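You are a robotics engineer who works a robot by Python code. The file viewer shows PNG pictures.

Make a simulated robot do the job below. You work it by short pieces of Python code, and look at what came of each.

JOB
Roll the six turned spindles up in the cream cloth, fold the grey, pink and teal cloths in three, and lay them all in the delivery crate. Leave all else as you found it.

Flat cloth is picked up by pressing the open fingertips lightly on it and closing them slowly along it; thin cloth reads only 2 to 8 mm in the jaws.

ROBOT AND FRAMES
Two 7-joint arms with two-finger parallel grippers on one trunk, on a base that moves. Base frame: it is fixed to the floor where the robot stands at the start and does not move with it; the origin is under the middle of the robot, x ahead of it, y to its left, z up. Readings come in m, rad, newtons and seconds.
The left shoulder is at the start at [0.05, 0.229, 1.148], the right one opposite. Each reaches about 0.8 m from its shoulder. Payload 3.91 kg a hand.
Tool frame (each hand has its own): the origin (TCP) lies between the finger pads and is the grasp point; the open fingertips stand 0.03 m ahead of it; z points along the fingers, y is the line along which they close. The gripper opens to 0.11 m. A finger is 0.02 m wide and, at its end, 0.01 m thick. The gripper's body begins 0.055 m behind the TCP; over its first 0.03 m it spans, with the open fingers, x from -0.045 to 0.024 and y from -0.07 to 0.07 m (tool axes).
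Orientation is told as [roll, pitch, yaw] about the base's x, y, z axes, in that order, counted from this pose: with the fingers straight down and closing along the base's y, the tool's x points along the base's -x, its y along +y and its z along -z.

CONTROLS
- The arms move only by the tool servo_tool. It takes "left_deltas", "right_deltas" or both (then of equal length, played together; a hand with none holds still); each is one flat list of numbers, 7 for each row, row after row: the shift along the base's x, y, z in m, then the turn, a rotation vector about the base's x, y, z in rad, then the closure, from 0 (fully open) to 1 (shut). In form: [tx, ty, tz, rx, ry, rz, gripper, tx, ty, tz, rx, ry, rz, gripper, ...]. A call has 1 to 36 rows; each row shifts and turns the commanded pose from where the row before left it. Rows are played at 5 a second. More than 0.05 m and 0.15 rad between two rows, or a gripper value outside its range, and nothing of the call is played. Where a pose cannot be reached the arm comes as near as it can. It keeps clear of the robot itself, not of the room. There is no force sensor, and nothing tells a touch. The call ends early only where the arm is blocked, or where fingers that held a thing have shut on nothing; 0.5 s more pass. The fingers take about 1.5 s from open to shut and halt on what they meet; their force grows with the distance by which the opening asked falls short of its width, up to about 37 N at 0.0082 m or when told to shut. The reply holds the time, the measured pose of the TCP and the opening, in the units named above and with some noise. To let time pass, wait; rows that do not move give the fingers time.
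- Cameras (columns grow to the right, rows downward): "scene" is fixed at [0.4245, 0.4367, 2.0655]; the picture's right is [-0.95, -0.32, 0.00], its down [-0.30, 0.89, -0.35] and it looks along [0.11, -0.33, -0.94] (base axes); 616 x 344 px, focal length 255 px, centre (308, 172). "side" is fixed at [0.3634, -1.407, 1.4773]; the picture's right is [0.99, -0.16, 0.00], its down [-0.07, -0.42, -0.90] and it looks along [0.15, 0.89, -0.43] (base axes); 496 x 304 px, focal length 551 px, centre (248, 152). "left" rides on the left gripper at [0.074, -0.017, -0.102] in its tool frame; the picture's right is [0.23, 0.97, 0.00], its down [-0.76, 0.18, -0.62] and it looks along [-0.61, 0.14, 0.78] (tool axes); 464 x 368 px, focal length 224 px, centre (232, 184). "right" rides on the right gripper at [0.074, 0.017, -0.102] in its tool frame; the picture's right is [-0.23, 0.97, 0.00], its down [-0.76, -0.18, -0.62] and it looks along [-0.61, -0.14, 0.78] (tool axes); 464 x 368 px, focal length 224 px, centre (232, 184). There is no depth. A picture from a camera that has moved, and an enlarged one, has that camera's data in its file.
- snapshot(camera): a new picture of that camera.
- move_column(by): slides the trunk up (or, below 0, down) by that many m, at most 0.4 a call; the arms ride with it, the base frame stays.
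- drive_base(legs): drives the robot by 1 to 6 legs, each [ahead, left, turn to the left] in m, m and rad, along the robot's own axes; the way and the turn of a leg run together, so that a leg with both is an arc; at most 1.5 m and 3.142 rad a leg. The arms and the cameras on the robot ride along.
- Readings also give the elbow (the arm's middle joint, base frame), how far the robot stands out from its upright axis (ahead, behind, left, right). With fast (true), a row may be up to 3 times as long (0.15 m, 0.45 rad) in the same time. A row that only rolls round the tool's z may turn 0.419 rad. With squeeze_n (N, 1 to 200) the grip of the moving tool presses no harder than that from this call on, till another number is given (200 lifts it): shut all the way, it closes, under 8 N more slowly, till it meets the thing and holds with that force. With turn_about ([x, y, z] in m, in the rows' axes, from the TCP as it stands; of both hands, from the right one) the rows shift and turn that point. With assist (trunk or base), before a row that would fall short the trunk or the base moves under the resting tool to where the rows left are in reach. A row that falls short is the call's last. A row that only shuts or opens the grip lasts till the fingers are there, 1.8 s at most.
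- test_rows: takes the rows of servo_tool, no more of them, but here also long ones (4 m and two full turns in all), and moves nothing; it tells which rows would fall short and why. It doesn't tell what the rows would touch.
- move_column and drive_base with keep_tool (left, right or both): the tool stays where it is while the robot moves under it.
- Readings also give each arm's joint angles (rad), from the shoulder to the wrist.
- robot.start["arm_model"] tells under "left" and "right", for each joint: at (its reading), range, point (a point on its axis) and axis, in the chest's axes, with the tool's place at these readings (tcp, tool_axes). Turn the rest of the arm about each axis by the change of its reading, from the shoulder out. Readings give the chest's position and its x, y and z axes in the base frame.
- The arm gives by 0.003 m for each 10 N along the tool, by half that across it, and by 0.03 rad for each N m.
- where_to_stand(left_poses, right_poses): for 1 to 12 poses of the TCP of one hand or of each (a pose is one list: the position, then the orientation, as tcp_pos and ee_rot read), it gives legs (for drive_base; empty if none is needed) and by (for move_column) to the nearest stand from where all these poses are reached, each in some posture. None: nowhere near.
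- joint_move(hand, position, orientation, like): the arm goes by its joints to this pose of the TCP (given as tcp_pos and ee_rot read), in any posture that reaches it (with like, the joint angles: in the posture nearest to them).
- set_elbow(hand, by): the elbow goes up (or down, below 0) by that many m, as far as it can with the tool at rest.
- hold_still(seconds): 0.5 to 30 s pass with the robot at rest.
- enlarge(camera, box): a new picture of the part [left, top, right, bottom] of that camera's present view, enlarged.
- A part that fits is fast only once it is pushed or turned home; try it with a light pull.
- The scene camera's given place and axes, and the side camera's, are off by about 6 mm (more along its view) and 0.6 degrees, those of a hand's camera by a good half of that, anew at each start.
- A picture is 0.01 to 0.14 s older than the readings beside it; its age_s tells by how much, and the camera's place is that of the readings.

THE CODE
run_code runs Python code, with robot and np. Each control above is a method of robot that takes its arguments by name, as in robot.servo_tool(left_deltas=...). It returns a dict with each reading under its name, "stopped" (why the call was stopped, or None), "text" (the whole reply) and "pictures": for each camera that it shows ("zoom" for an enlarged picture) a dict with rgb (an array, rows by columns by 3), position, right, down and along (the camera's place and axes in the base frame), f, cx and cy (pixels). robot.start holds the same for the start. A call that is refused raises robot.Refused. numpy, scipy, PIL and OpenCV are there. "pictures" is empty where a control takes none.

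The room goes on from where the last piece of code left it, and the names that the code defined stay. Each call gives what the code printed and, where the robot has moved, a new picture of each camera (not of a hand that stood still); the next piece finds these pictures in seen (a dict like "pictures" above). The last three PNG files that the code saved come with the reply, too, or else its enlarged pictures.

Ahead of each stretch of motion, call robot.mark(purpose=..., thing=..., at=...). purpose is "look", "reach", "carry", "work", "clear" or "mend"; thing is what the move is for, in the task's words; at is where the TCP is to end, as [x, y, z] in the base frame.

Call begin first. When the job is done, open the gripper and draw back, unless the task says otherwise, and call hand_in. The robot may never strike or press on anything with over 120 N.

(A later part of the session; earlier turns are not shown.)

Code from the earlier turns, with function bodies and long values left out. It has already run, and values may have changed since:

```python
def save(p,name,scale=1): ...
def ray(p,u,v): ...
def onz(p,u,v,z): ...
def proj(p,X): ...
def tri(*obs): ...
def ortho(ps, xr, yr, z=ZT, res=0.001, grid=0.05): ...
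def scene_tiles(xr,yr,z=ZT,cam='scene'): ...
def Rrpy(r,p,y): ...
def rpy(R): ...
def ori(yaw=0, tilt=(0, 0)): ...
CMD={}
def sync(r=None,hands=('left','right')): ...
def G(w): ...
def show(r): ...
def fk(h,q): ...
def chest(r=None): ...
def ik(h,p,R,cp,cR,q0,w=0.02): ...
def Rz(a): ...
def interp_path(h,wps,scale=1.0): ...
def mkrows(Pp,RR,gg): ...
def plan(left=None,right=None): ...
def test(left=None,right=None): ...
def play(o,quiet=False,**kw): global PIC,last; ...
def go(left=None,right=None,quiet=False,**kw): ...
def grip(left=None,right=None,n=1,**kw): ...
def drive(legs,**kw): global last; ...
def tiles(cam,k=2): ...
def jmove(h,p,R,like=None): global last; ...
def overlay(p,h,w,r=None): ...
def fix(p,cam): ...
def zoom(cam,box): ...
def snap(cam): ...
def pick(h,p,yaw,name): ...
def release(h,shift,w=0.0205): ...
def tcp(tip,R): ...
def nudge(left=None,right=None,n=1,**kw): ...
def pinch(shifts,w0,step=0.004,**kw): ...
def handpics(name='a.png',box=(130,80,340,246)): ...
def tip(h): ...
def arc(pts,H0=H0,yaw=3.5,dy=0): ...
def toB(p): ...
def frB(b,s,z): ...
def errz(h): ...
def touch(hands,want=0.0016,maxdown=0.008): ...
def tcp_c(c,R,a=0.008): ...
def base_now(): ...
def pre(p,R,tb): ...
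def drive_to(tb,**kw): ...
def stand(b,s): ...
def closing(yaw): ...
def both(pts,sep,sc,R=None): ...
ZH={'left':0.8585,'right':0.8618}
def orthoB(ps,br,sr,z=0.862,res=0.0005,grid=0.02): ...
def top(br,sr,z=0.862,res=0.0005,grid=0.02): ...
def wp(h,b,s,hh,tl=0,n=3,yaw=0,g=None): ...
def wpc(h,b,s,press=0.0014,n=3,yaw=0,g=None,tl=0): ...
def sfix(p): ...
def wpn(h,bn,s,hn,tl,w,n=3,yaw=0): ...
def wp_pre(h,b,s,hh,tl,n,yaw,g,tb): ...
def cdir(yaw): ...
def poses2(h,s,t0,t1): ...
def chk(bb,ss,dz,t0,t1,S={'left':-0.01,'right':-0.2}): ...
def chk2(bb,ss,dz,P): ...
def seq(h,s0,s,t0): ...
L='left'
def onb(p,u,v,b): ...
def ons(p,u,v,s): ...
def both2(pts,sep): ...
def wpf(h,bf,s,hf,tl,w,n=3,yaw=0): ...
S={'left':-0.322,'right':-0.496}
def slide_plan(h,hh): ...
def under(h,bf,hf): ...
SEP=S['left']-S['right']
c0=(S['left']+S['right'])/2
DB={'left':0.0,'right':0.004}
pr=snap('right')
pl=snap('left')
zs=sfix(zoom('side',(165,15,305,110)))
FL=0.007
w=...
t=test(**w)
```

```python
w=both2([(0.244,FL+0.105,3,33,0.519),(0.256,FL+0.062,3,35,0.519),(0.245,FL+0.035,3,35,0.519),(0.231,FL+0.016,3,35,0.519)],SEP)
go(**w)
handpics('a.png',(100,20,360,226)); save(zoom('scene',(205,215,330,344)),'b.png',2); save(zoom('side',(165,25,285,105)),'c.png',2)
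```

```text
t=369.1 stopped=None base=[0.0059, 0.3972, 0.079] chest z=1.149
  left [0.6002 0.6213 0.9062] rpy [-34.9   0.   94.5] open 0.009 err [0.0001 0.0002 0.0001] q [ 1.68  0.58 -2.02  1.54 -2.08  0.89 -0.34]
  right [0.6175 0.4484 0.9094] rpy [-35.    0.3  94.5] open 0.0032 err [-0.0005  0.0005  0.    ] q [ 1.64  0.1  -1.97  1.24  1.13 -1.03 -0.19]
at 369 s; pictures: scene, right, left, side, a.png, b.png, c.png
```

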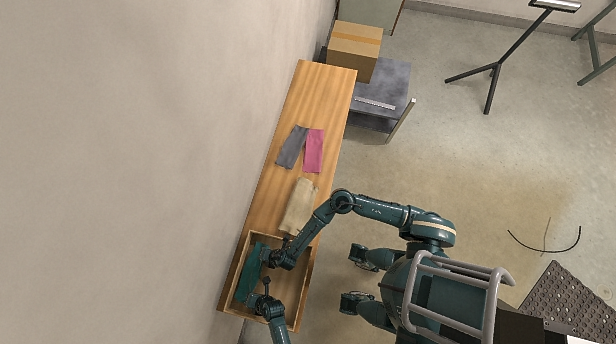

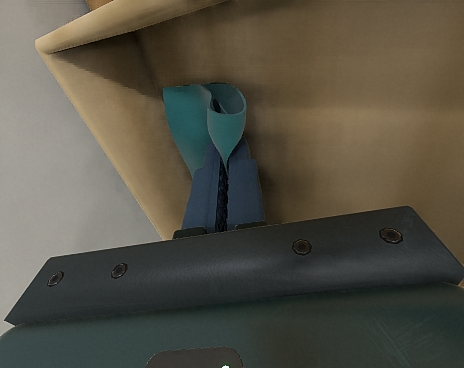

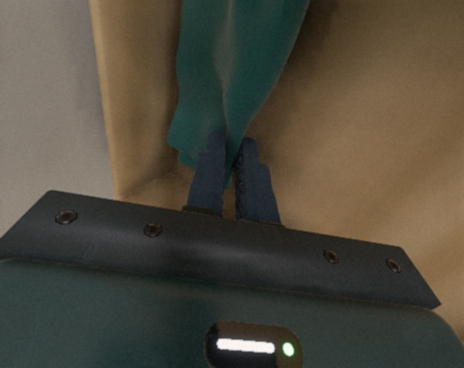

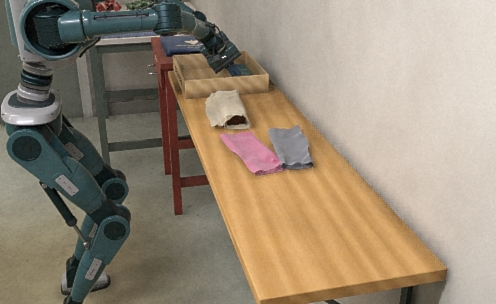

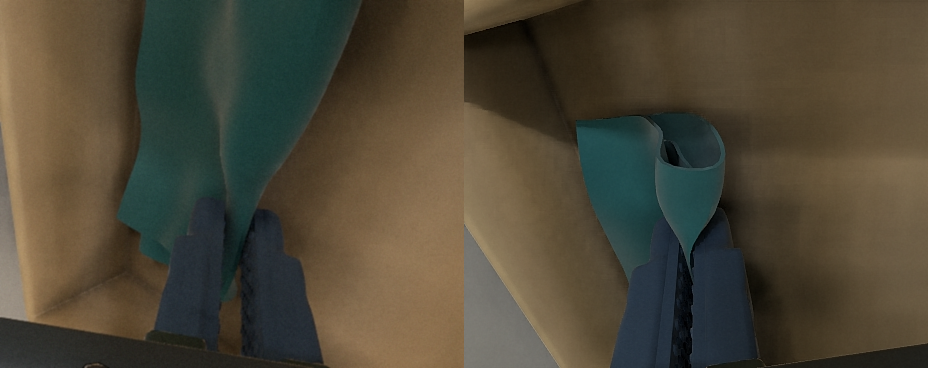

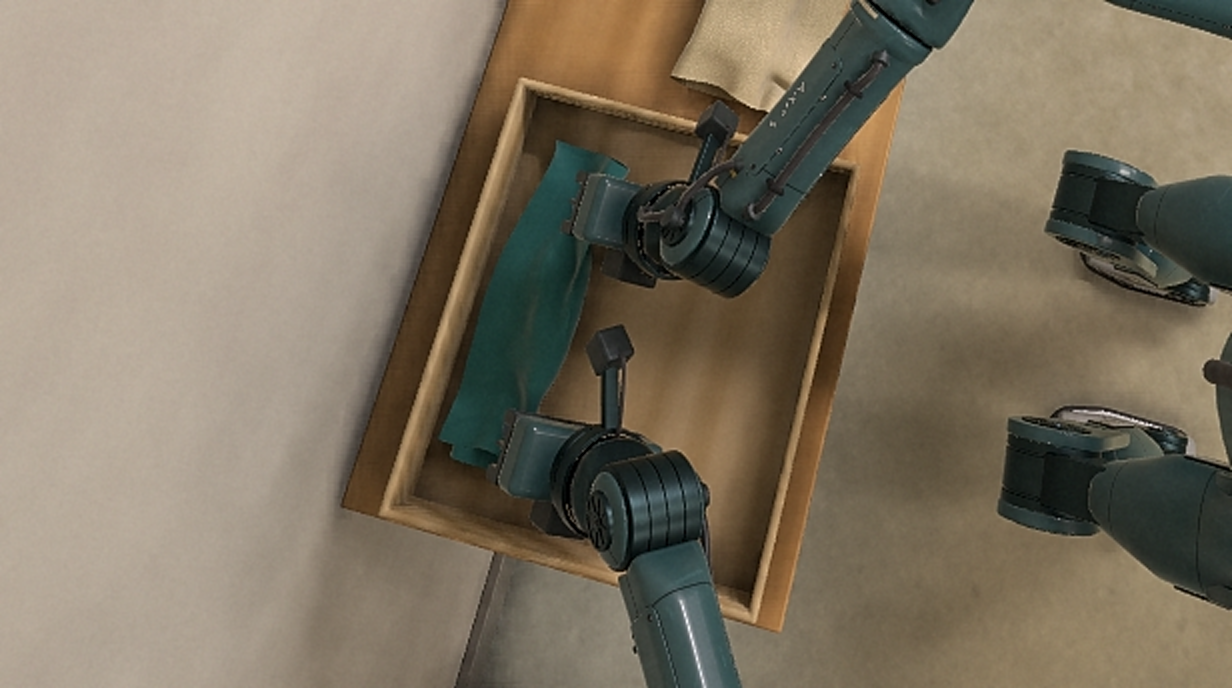

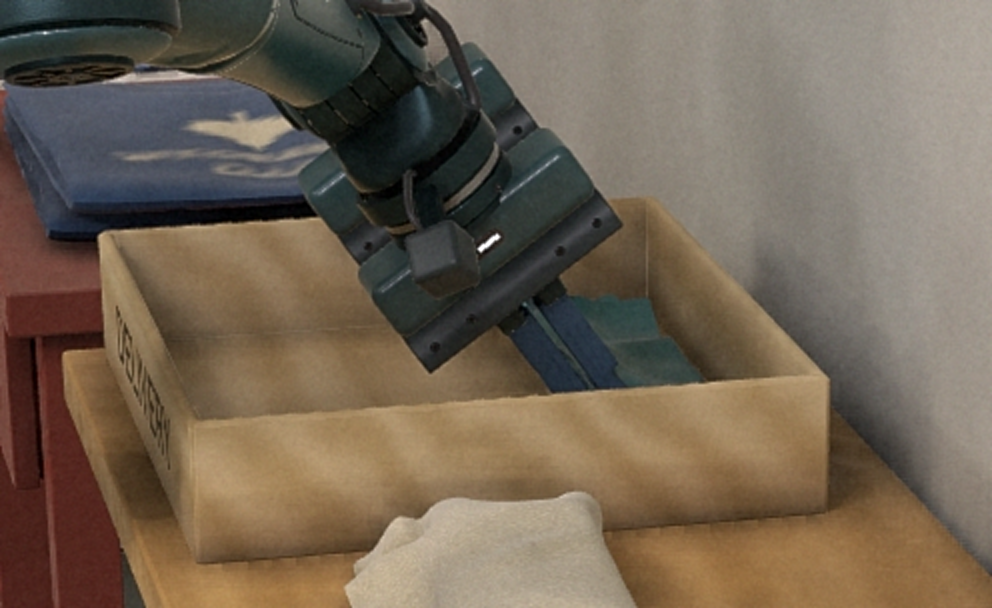

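```python
w={}
for h,db in (('left',0.0),('right',0.007)):
    t=toB(tip(h)); s=t[1]; b=t[0]+db
    w[h]=[wp(h,b,s,FL+0.014,35,2,0,1.0),wpn(h,b-0.014,s,FL+0.0115,35,0.025,3),wpn(h,b-0.042,s,FL+0.014,33,0.04,3),wpn(h,b-0.055,s,FL+0.05,25,0.042,2),wp(h,0.19+DB[h],s-0.02,0.115,14,3,0,G(0.042))]
robot.mark(purpose='clear',thing='teal cloth',at=list(map(float,w['left'][-1]['p'])))
t=test(**w)
if 'every row' in t['text']:
    go(**w)
    handpics('a.png',(60,0,360,238)); save(top((-0.02,0.38),(0.30,0.72),z=0.872,res=0.0005),'b.png'); save(zoom('side',(165,25,285,105)),'c.png',2)
```

```text
13 rows: every row is in reach
t=372.1 stopped=None base=[0.0059, 0.3972, 0.079] chest z=1.148
  left [0.5705 0.5994 1.0023] rpy [-13.9   0.   94.4] open 0.0428 err [-0.0003  0.0007 -0.0003] q [ 1.84  0.51 -1.87  1.39 -1.5   1.29 -0.7 ]
  right [0.5892 0.4256 1.0064] rpy [-14.1   0.1  94.8] open 0.0432 err [0.0006 0.0001 0.0005] q [ 1.77  0.15 -1.76  1.14  1.61 -1.37 -0.58]
at 372 s; pictures: scene, right, left, side, a.png, b.png, c.png
```

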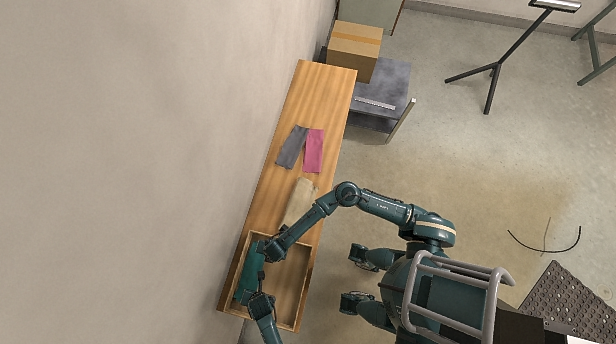

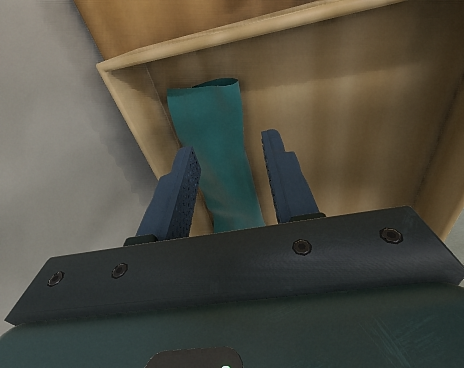

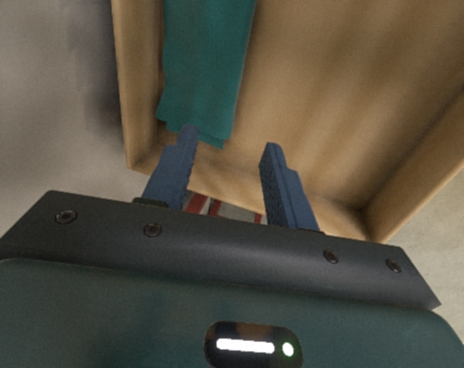

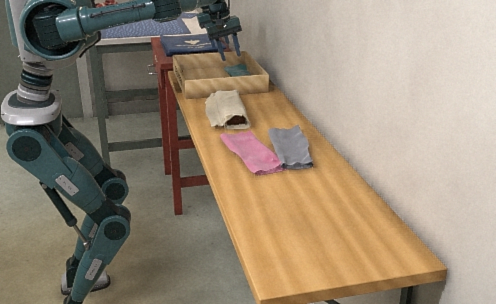

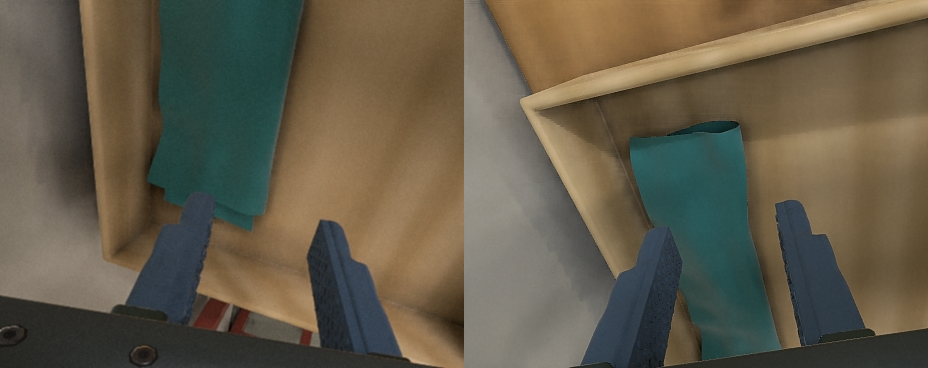

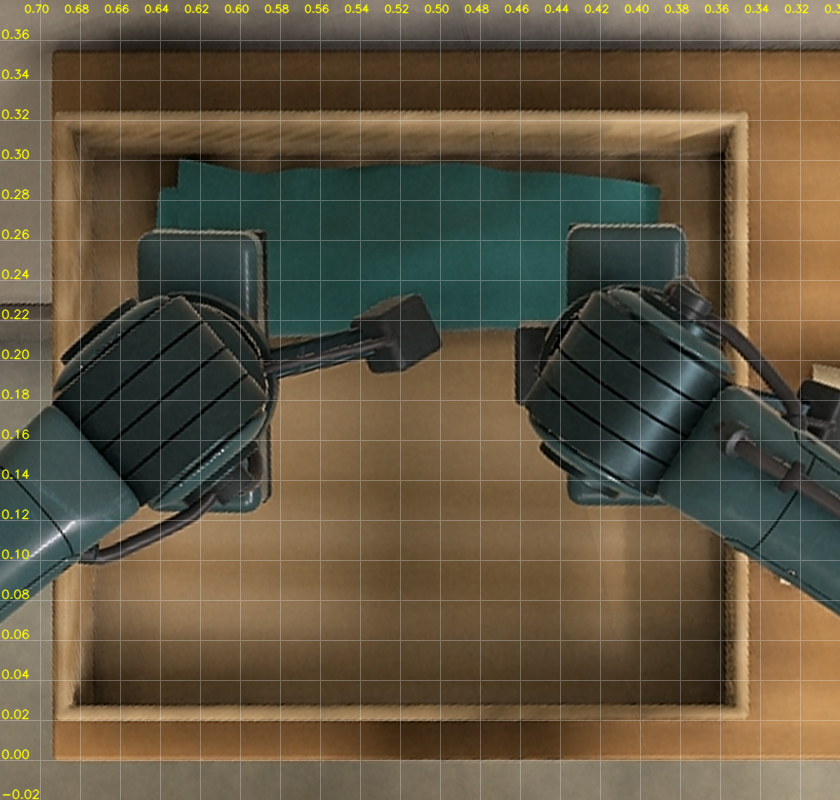

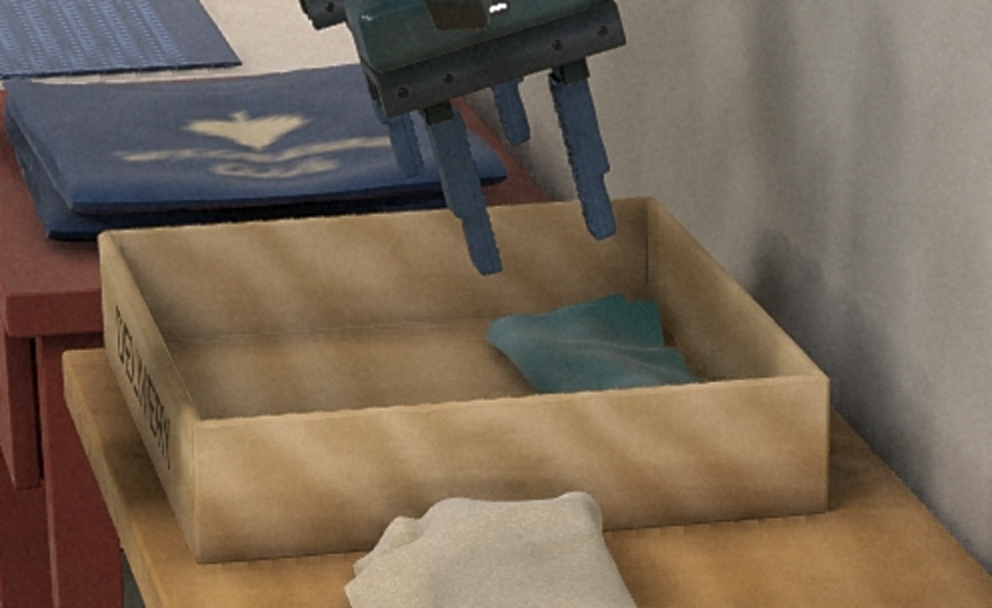

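```python
save(top((0.04,0.34),(-0.30,0.08),z=0.868,res=0.0004),'a.png')
zs=sfix(zoom('side',(210,115,330,185))); save(zs,'b.png',2)
robot.mark(purpose='reach',thing='pink cloth',at=list(map(float,wp(L,0.12,-0.03,0.003)['p'])))
r=drive_to(stand(-0.42,-0.18))
for h in ('left','right'): print(h,toB(tip(h)))
save(np.hstack([orthoB(tiles('left'),(0.04,0.32),(-0.12,0.04),z=ZH['left']+0.008,res=0.0004,grid=0.02),orthoB(tiles('right'),(0.04,0.32),(-0.28,-0.12),z=ZH['right']+0.008,res=0.0004,grid=0.02)]),'c.png')
```

```text
t=377.8 stopped=None base=[0.0261, -0.2093, 0.077] chest z=1.148
  left [ 0.596  -0.0085  1.0024] rpy [-14.   -0.1  94.4] open 0.0428 err [0. 0. 0.] q [ 1.84  0.51 -1.87  1.4  -1.5   1.29 -0.7 ]
  right [ 0.6145 -0.1817  1.0057] rpy [-14.1   0.1  94.7] open 0.0432 err [0. 0. 0.] q [ 1.76  0.15 -1.76  1.14  1.6  -1.37 -0.58]
left [ 0.1669 -0.0212  0.9733]
right [ 0.1716 -0.1954  0.9766]
at 378 s; pictures: scene, right, left, side, a.png, b.png, c.png
```

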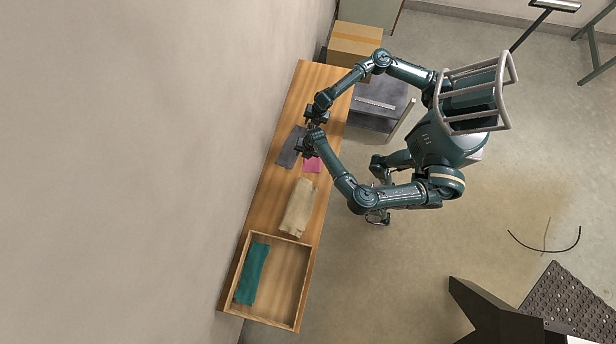

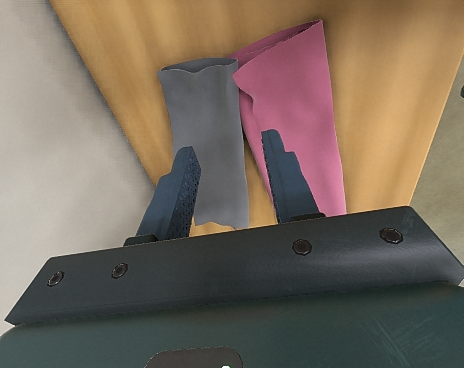

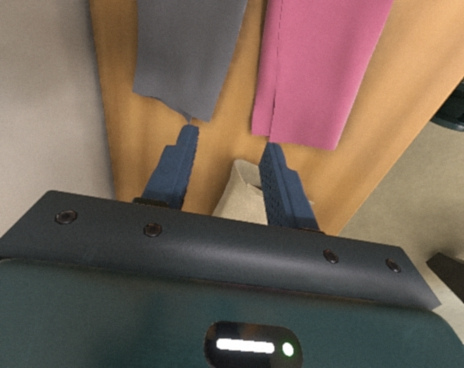

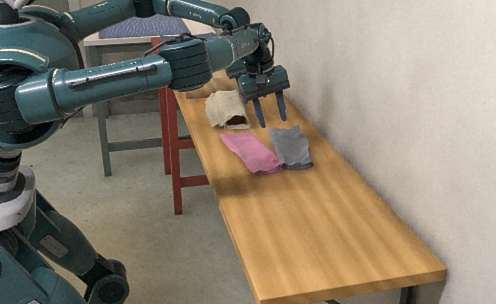

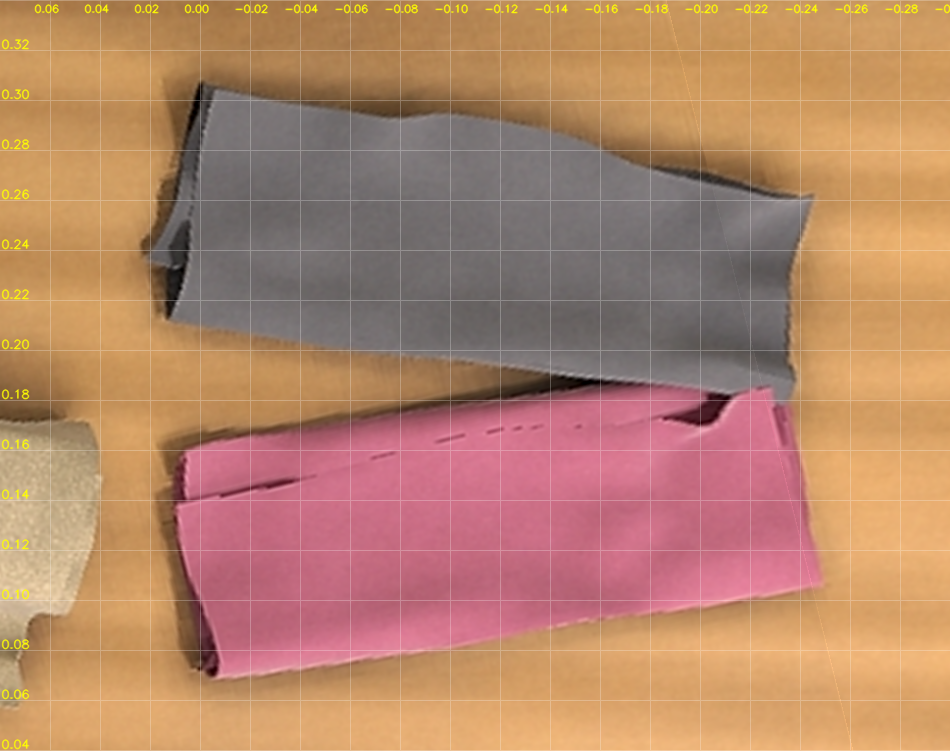

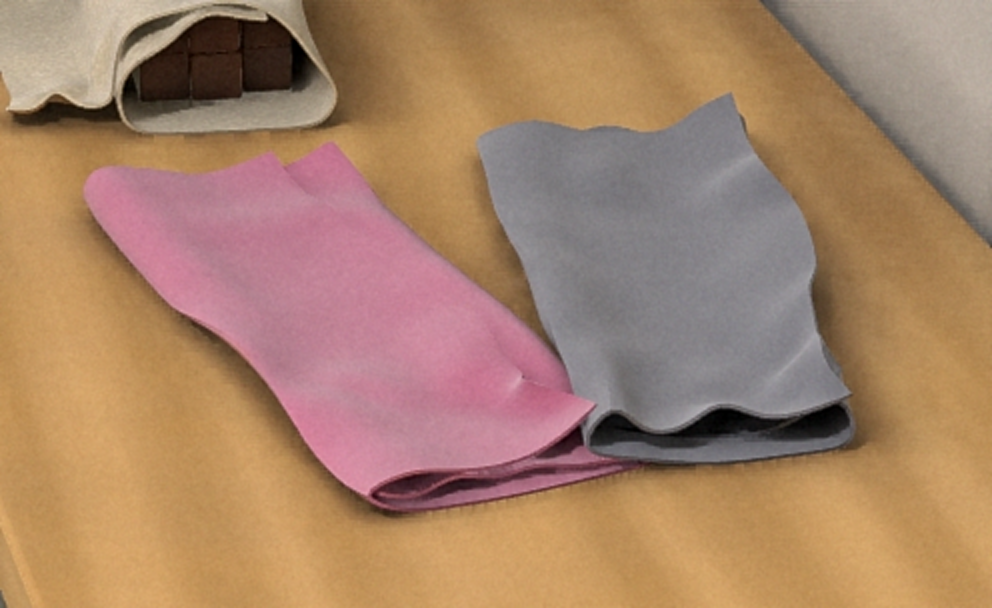

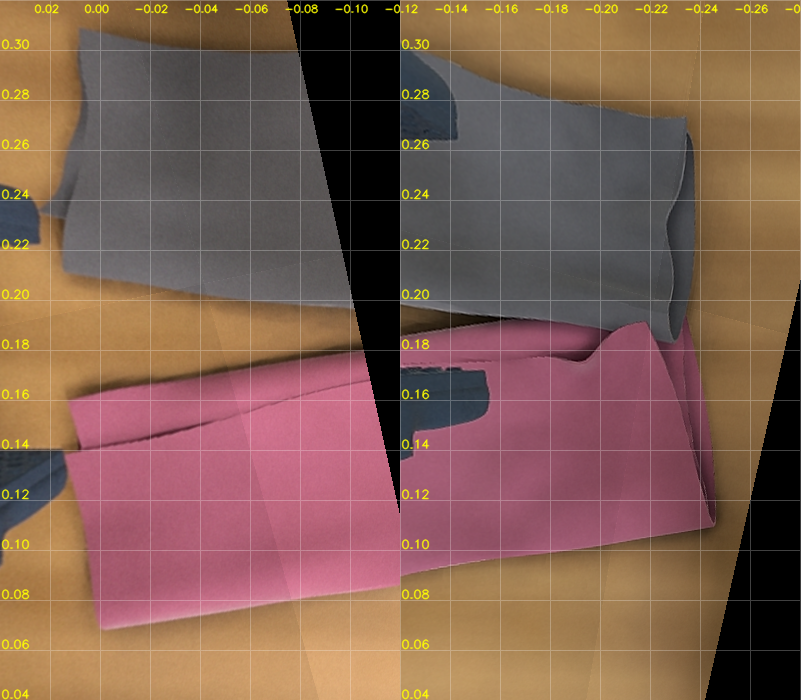

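```python
def bench_edge(h):
    p=snap(h); im=orthoB([p],(-0.05,0.05),(-0.1,-0.04) if h=='left' else (-0.26,-0.2),z=ZH[h],res=0.0005,grid=1)
    return im
save(np.hstack([orthoB([snap('left')],(-0.04,0.04),(-0.1,0.0),z=ZH['left'],res=0.0003,grid=0.01),orthoB([snap('right')],(-0.04,0.04),(-0.26,-0.16),z=ZH['right'],res=0.0003,grid=0.01)]),'c.png')
YT=8.5
T={'left':(0.114,-0.030),'right':(0.144,-0.205)}
w={}
for h,hh in (('left',0.0016),('right',0.003)):
    b,s=T[h]
    w[h]=[wp(h,b+0.005,s,0.035,1,4,YT,G(0.036)),wp(h,b,s,hh,0,4,YT,G(0.036))]
t=test(**w)
if 'every row' in t['text']:
    go(**w)
    touch(['left','right'],want=0.0016,maxdown=0.005)
    handpics('a.png',(100,40,360,246)); save(zoom('side',(210,115,330,185)),'b.png',2)
```

```text
8 rows: every row is in reach
t=379.6 stopped=None base=[0.0261, -0.2091, 0.077] chest z=1.148
  left [ 0.5512 -0.0206  0.8913] rpy [  0.    0.3 103.3] open 0.0356 err [-0.      0.0002  0.0012] q [ 1.65  0.48 -1.91  1.37 -1.44  1.28 -0.55]
  right [ 0.5946 -0.1925  0.8969] rpy [ -0.1   0.2 103.1] open 0.0364 err [-0.0004  0.0004  0.0021] q [ 1.56  0.1  -1.79  0.98  1.68 -1.38 -0.85]
left give 0.0012 lowest tip z 0.8613 at [ 0.5512 -0.0207]
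right give 0.0021 lowest tip z 0.8669 at [ 0.5947 -0.1926]
at 380 s; pictures: scene, right, left, side, c.png, a.png, b.png
```

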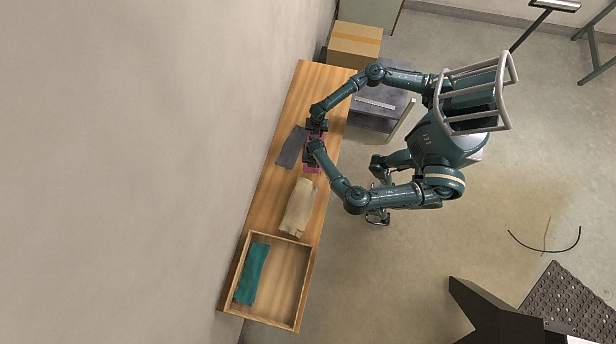

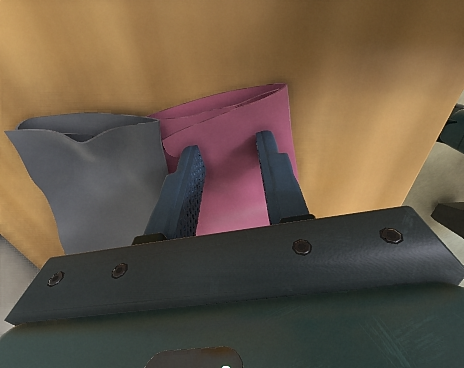

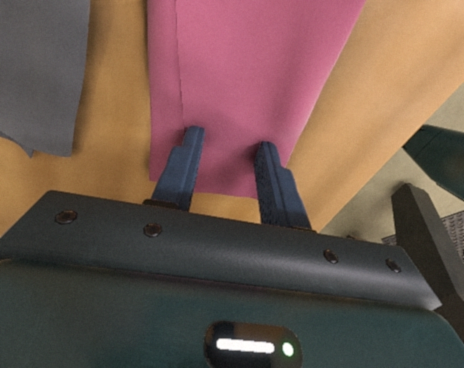

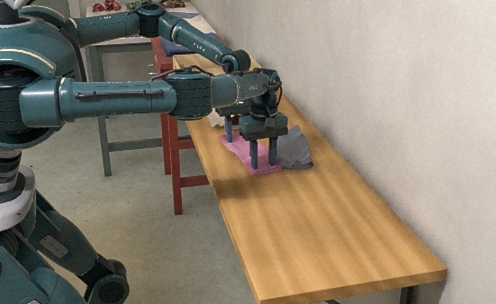

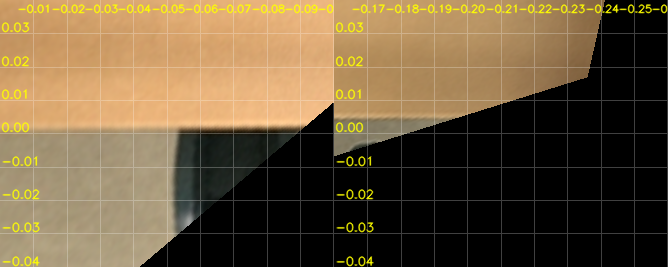

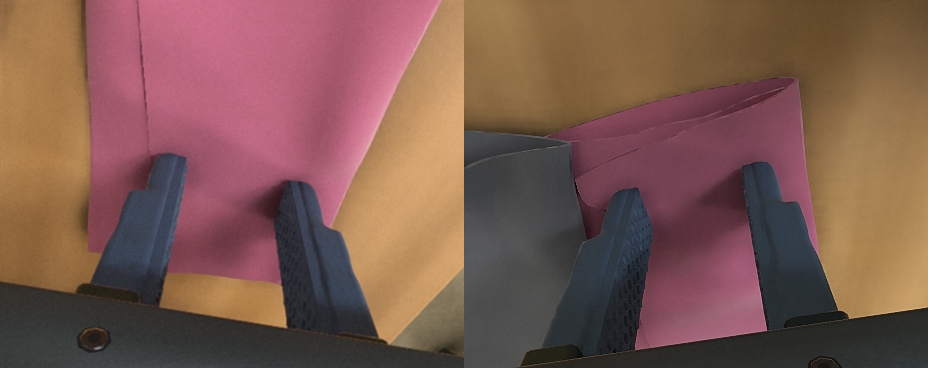

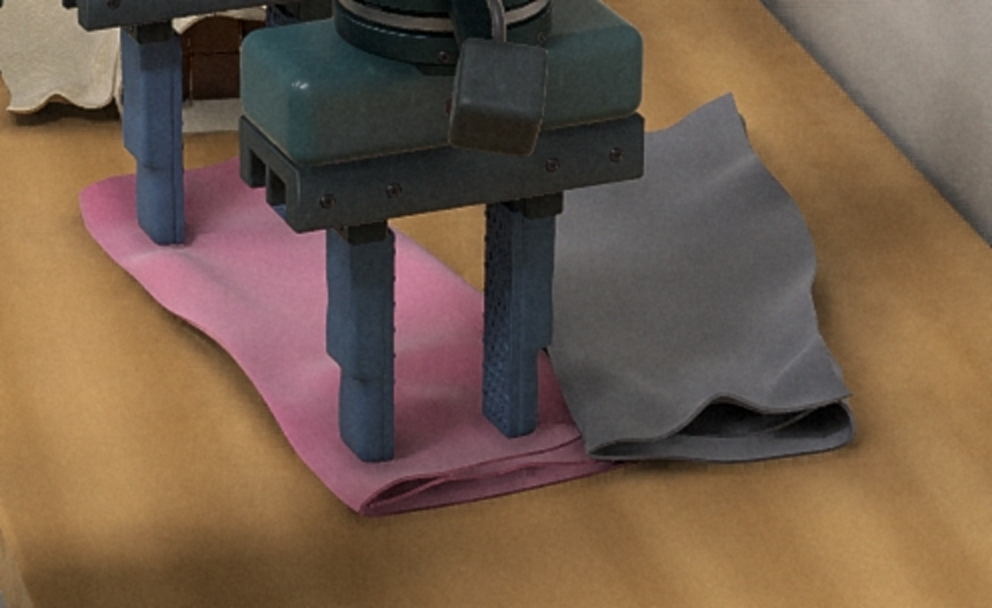

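```python
BE={'left':0.0015,'right':0.005}; NOSE={'left':0.041,'right':0.042}; OV=0.028
S={'left':-0.042,'right':-0.219}
HH={h:toB(tip(h))[2]-ZH[h] for h in S}; HH['right']+=0.0004; print(HH)
w={}
for h in S:
    bc=BE[h]+NOSE[h]-OV
    w[h]=[wp(h,bc,S[h],HH[h],0,9,0,CMD[h]['g'])]+under(h,bc+0.018,HH[h]+0.0003)
robot.mark(purpose='carry',thing='pink cloth',at=list(map(float,w['left'][-1]['p'])))
t=test(**w)
if 'every row' in t['text']:
    go(**w)
    handpics('a.png',(100,40,360,246)); save(zoom('side',(150,110,330,220)),'b.png',2)
```

```text
{'left': np.float64(0.0016000000000001569), 'right': np.float64(0.003400000000000003)}
20 rows: every row is in reach
t=384.2 stopped=None base=[0.0261, -0.2091, 0.077] chest z=1.148
  left [ 0.4286 -0.0422  0.8653] rpy [-40.2   0.1  94.7] open 0.0583 err [-0.0007  0.0004  0.0008] q [ 1.6   0.65 -2.16  2.28 -2.66  1.32  0.39]
  right [ 0.4459 -0.2179  0.8697] rpy [-40.3   0.   94.7] open 0.0601 err [-0.0014  0.0008  0.0005] q [ 1.61  0.3  -2.09  2.12  0.64 -1.4   0.5 ]
at 384 s; pictures: scene, right, left, side, a.png, b.png
```

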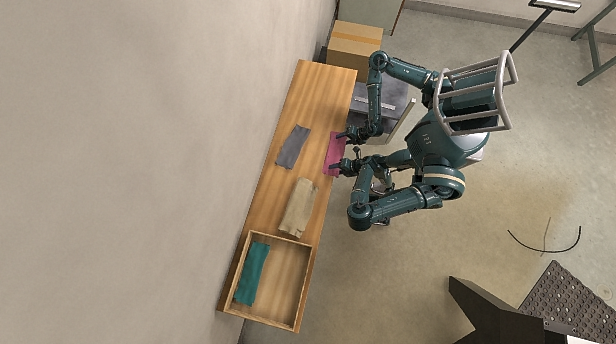

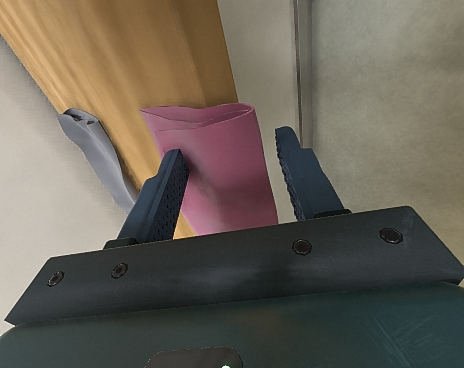

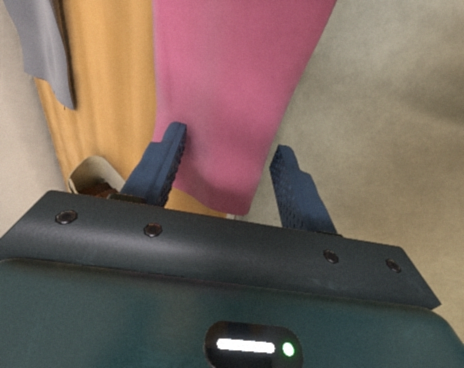

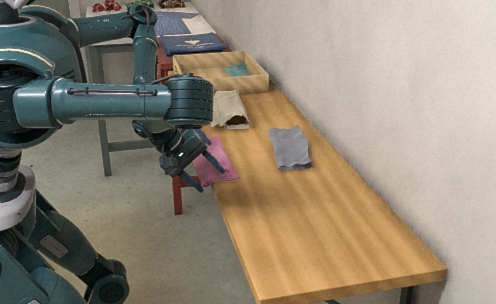

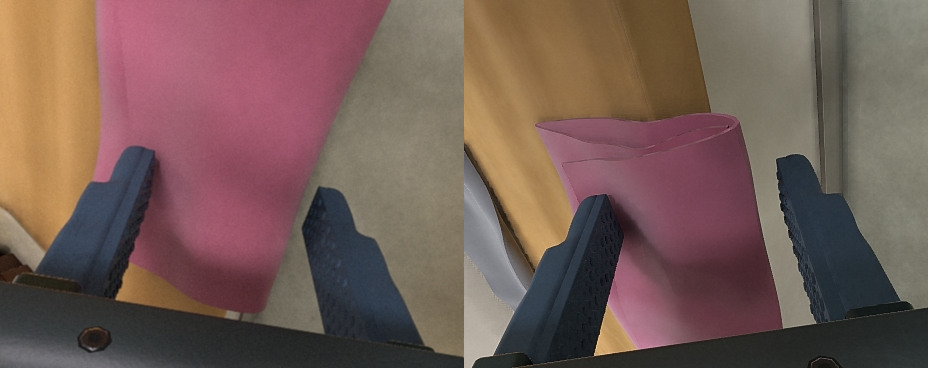

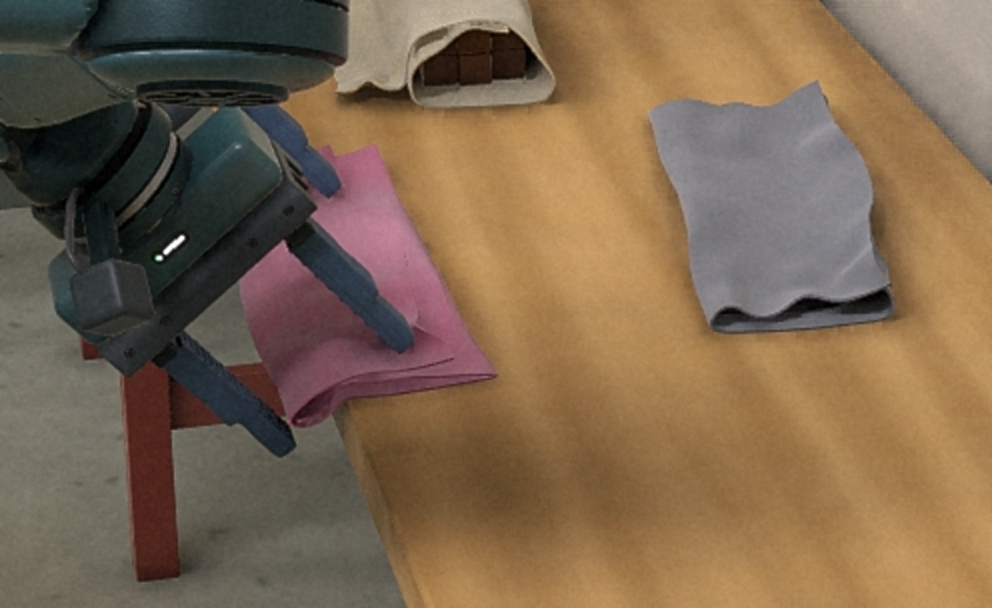

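```python
w={}
for h,h0,w0 in (('left',-0.032,0.053),('right',-0.031,0.054)):
    be=BE[h]; s=S[h]
    w[h]=[wpn(h,be-0.010,s,h0,40,w0,1),wpn(h,be-0.013,s,-0.019,40,0.047,2),wpn(h,be-0.011,s,-0.006,40,0.036,2),wpn(h,be-0.005,s,0.005,40,0.022,2),wpn(h,be-0.004,s,0.007,40,0.003,3)]
t=test(**w)
if 'every row' in t['text']:
    go(**w,quiet=True); grip(left=1.0,right=1.0)
    handpics('a.png',(130,60,330,220)); save(zoom('side',(170,125,270,205)),'b.png',2)
```

```text
10 rows: every row is in reach
t=387.9 stopped=None base=[0.0261, -0.2091, 0.077] chest z=1.149
  left [ 0.418  -0.0429  0.8899] rpy [-40.3   0.3  94.7] open 0.0036 err [0.     0.0006 0.0005] q [ 1.65  0.67 -2.13  2.35 -2.62  1.36  0.39]
  right [ 0.4352 -0.2196  0.8929] rpy [-39.9  -0.1  94.7] open 0.0086 err [-0.0003  0.0001  0.0002] q [ 1.66  0.31 -2.06  2.18  0.7  -1.44  0.51]
at 388 s; pictures: scene, right, left, side, a.png, b.png
```

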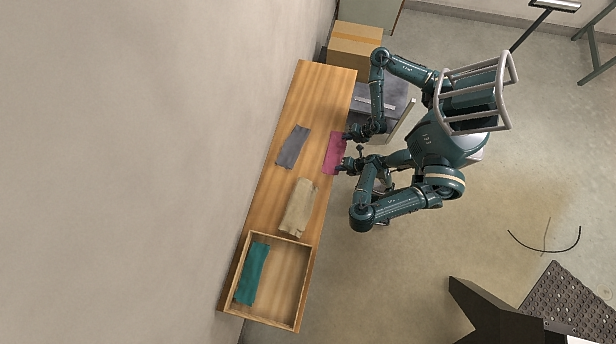

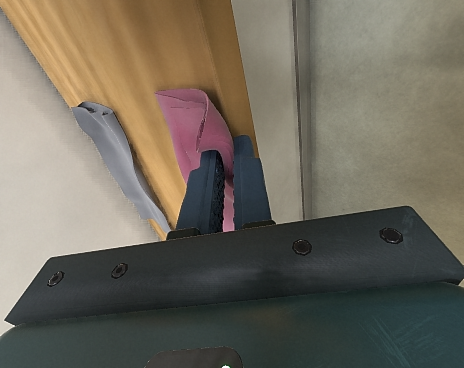

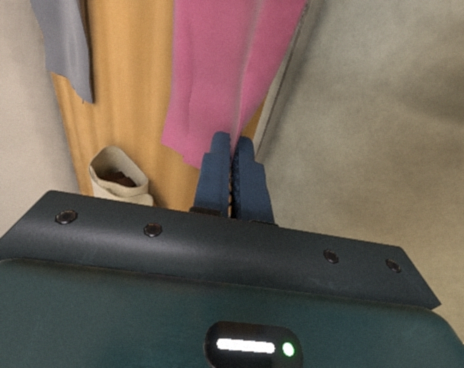

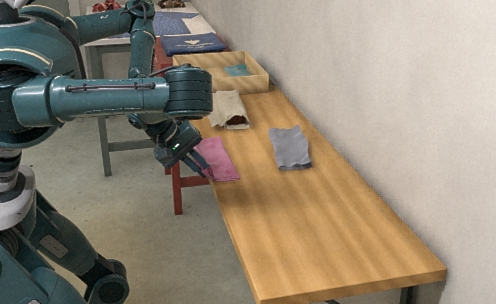

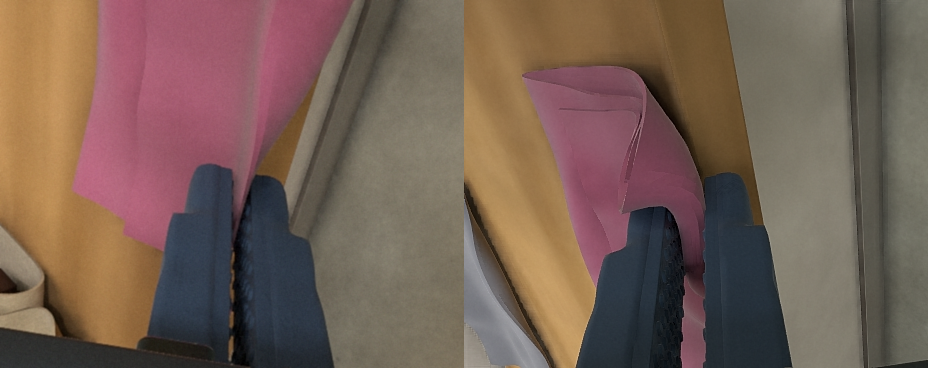

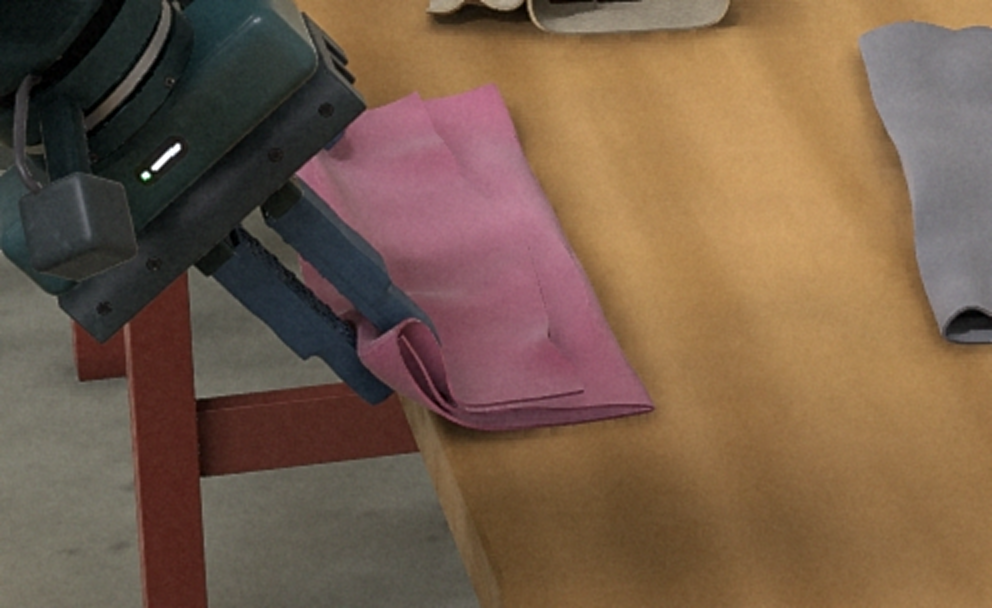

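```python
SEP=S['left']-S['right']; c0=(S['left']+S['right'])/2
w=both2([(0.008,0.035,2,39,c0),(0.05,0.10,4,35,c0+0.008),(0.13,0.15,4,32,-0.18+0.07)],SEP)
robot.mark(purpose='carry',thing='pink cloth',at=list(map(float,wp(L,0.148,0.517+SEP/2,0.02,20)['p'])))
t=test(**w)
if 'every row' in t['text']:
    go(**w)
    handpics('a.png',(130,20,330,200)); save(zoom('side',(190,50,330,170)),'b.png',2)
```

```text
10 rows: every row is in reach
t=390.4 stopped=None base=[0.0261, -0.2091, 0.077] chest z=1.148
  left [ 0.551  -0.0119  1.0337] rpy [-32.4   0.2  94.6] open 0.0032 err [ 0.0003  0.0005 -0.0002] q [ 1.97  0.69 -1.92  1.87 -1.85  1.18 -0.31]
  right [ 0.5684 -0.1878  1.0375] rpy [-32.1  -0.1  94.6] open 0.0036 err [-0.0003  0.0007  0.0003] q [ 1.87  0.3  -1.78  1.65  1.29 -1.31 -0.16]
at 391 s; pictures: scene, right, left, side, a.png, b.png
```

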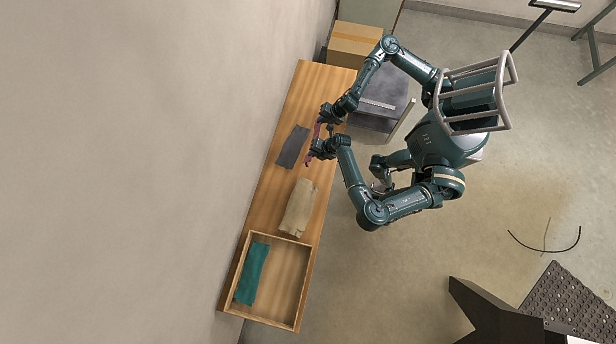

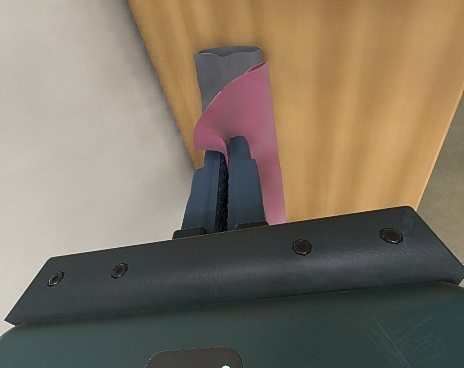

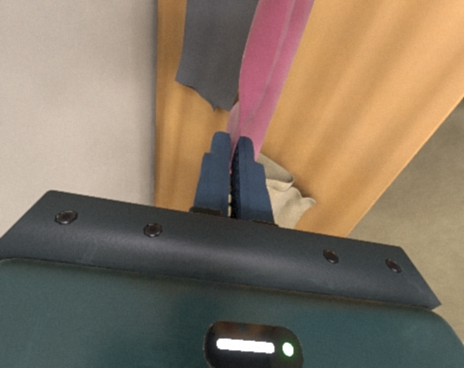

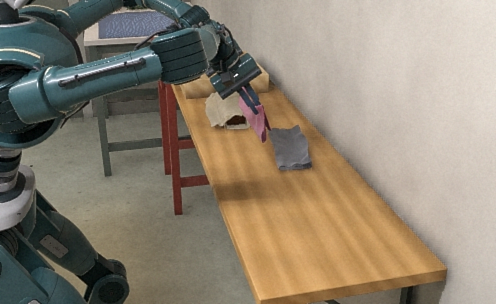

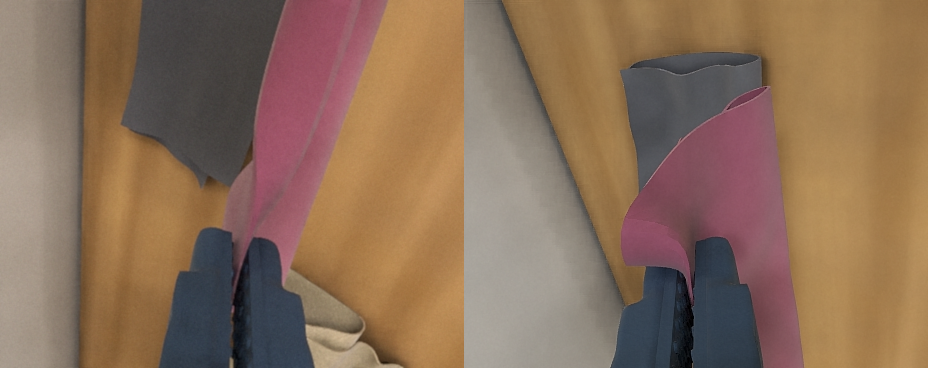

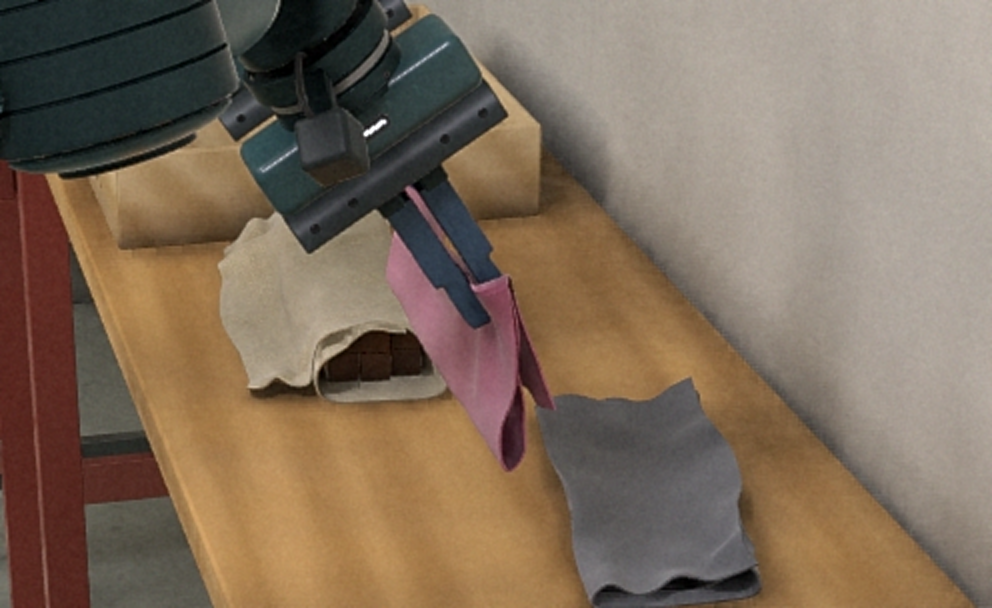

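```python
r=drive_to(stand(-0.40,0.45))
for h in ('left','right'): print(h,toB(tip(h)))
pr=snap('right')
w=both2([(0.198,FL+0.11,3,32,0.516),(0.206,FL+0.067,3,32,0.516),(0.188,FL+0.043,2,28,0.516),(0.160,FL+0.023,2,22,0.516),(0.146,FL+0.014,2,19,0.516)],SEP)
t=test(**w)
save(top((-0.02,0.38),(0.30,0.72),z=0.872,res=0.0005),'b.png')
```

```text
t=397.5 stopped=None base=[0.0008, 0.4224, 0.082] chest z=1.148
  left [0.5206 0.6222 1.0336] rpy [-32.    0.3  95. ] open 0.0032 err [0. 0. 0.] q [ 1.97  0.69 -1.92  1.87 -1.84  1.18 -0.32]
  right [0.5394 0.4458 1.0373] rpy [-32.2  -0.1  94.9] open 0.0036 err [0. 0. 0.] q [ 1.87  0.31 -1.78  1.65  1.29 -1.31 -0.16]
left [0.1505 0.6134 1.0082]
right [0.1553 0.4362 1.0119]
12 rows: every row is in reach
at 398 s; pictures: scene, right, left, side, b.png
```

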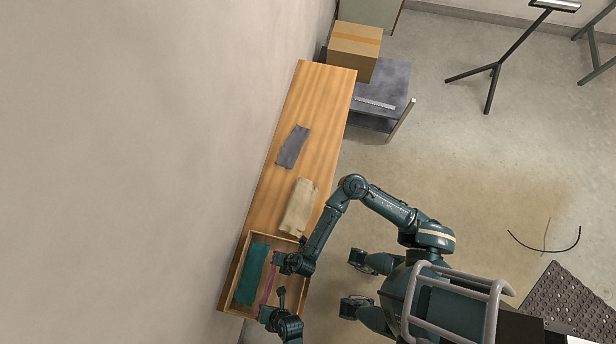

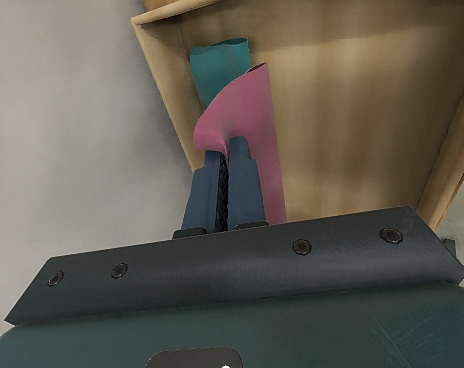

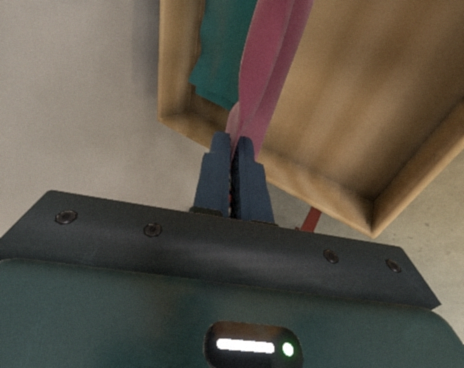

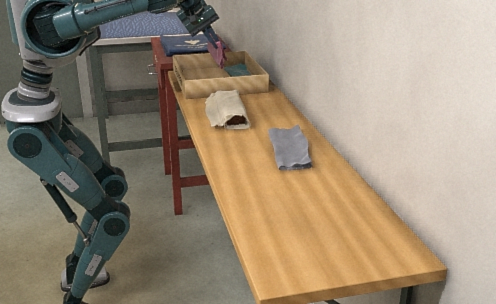

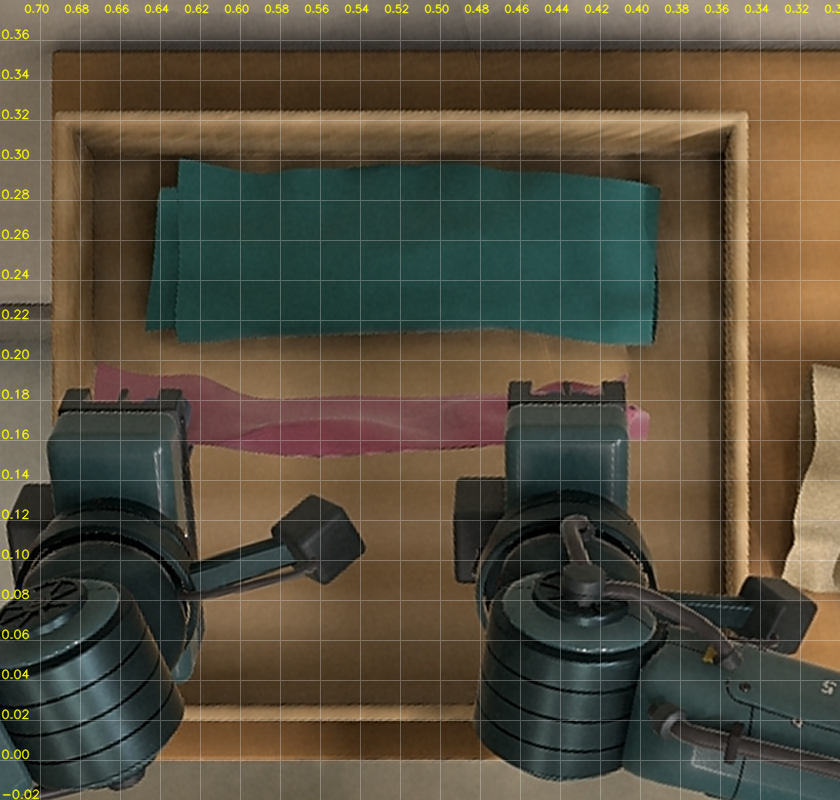

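```python
w=both2([(0.194,FL+0.11,3,32,0.514),(0.201,FL+0.067,3,32,0.514),(0.184,FL+0.043,2,28,0.514),(0.157,FL+0.023,2,22,0.514),(0.144,FL+0.014,2,19,0.514)],SEP)
go(**w)
handpics('a.png',(100,20,360,226)); save(top((-0.02,0.38),(0.30,0.72),z=0.872,res=0.0005),'b.png'); save(zoom('side',(165,25,285,105)),'c.png',2)
```

```text
t=400.4 stopped=None base=[0.0008, 0.4225, 0.082] chest z=1.149
  left [0.5208 0.6115 0.9082] rpy [-18.9  -0.2  94.5] open 0.0032 err [-0.0003  0.0002  0.0003] q [ 1.72  0.58 -1.97  1.68 -1.8   1.1  -0.39]
  right [0.539  0.4356 0.9117] rpy [-18.9  -0.1  94.4] open 0.0036 err [-0.0002  0.0005  0.0005] q [ 1.65  0.28 -1.86  1.5   1.34 -1.21 -0.26]
at 400 s; pictures: scene, right, left, side, a.png, b.png, c.png
```

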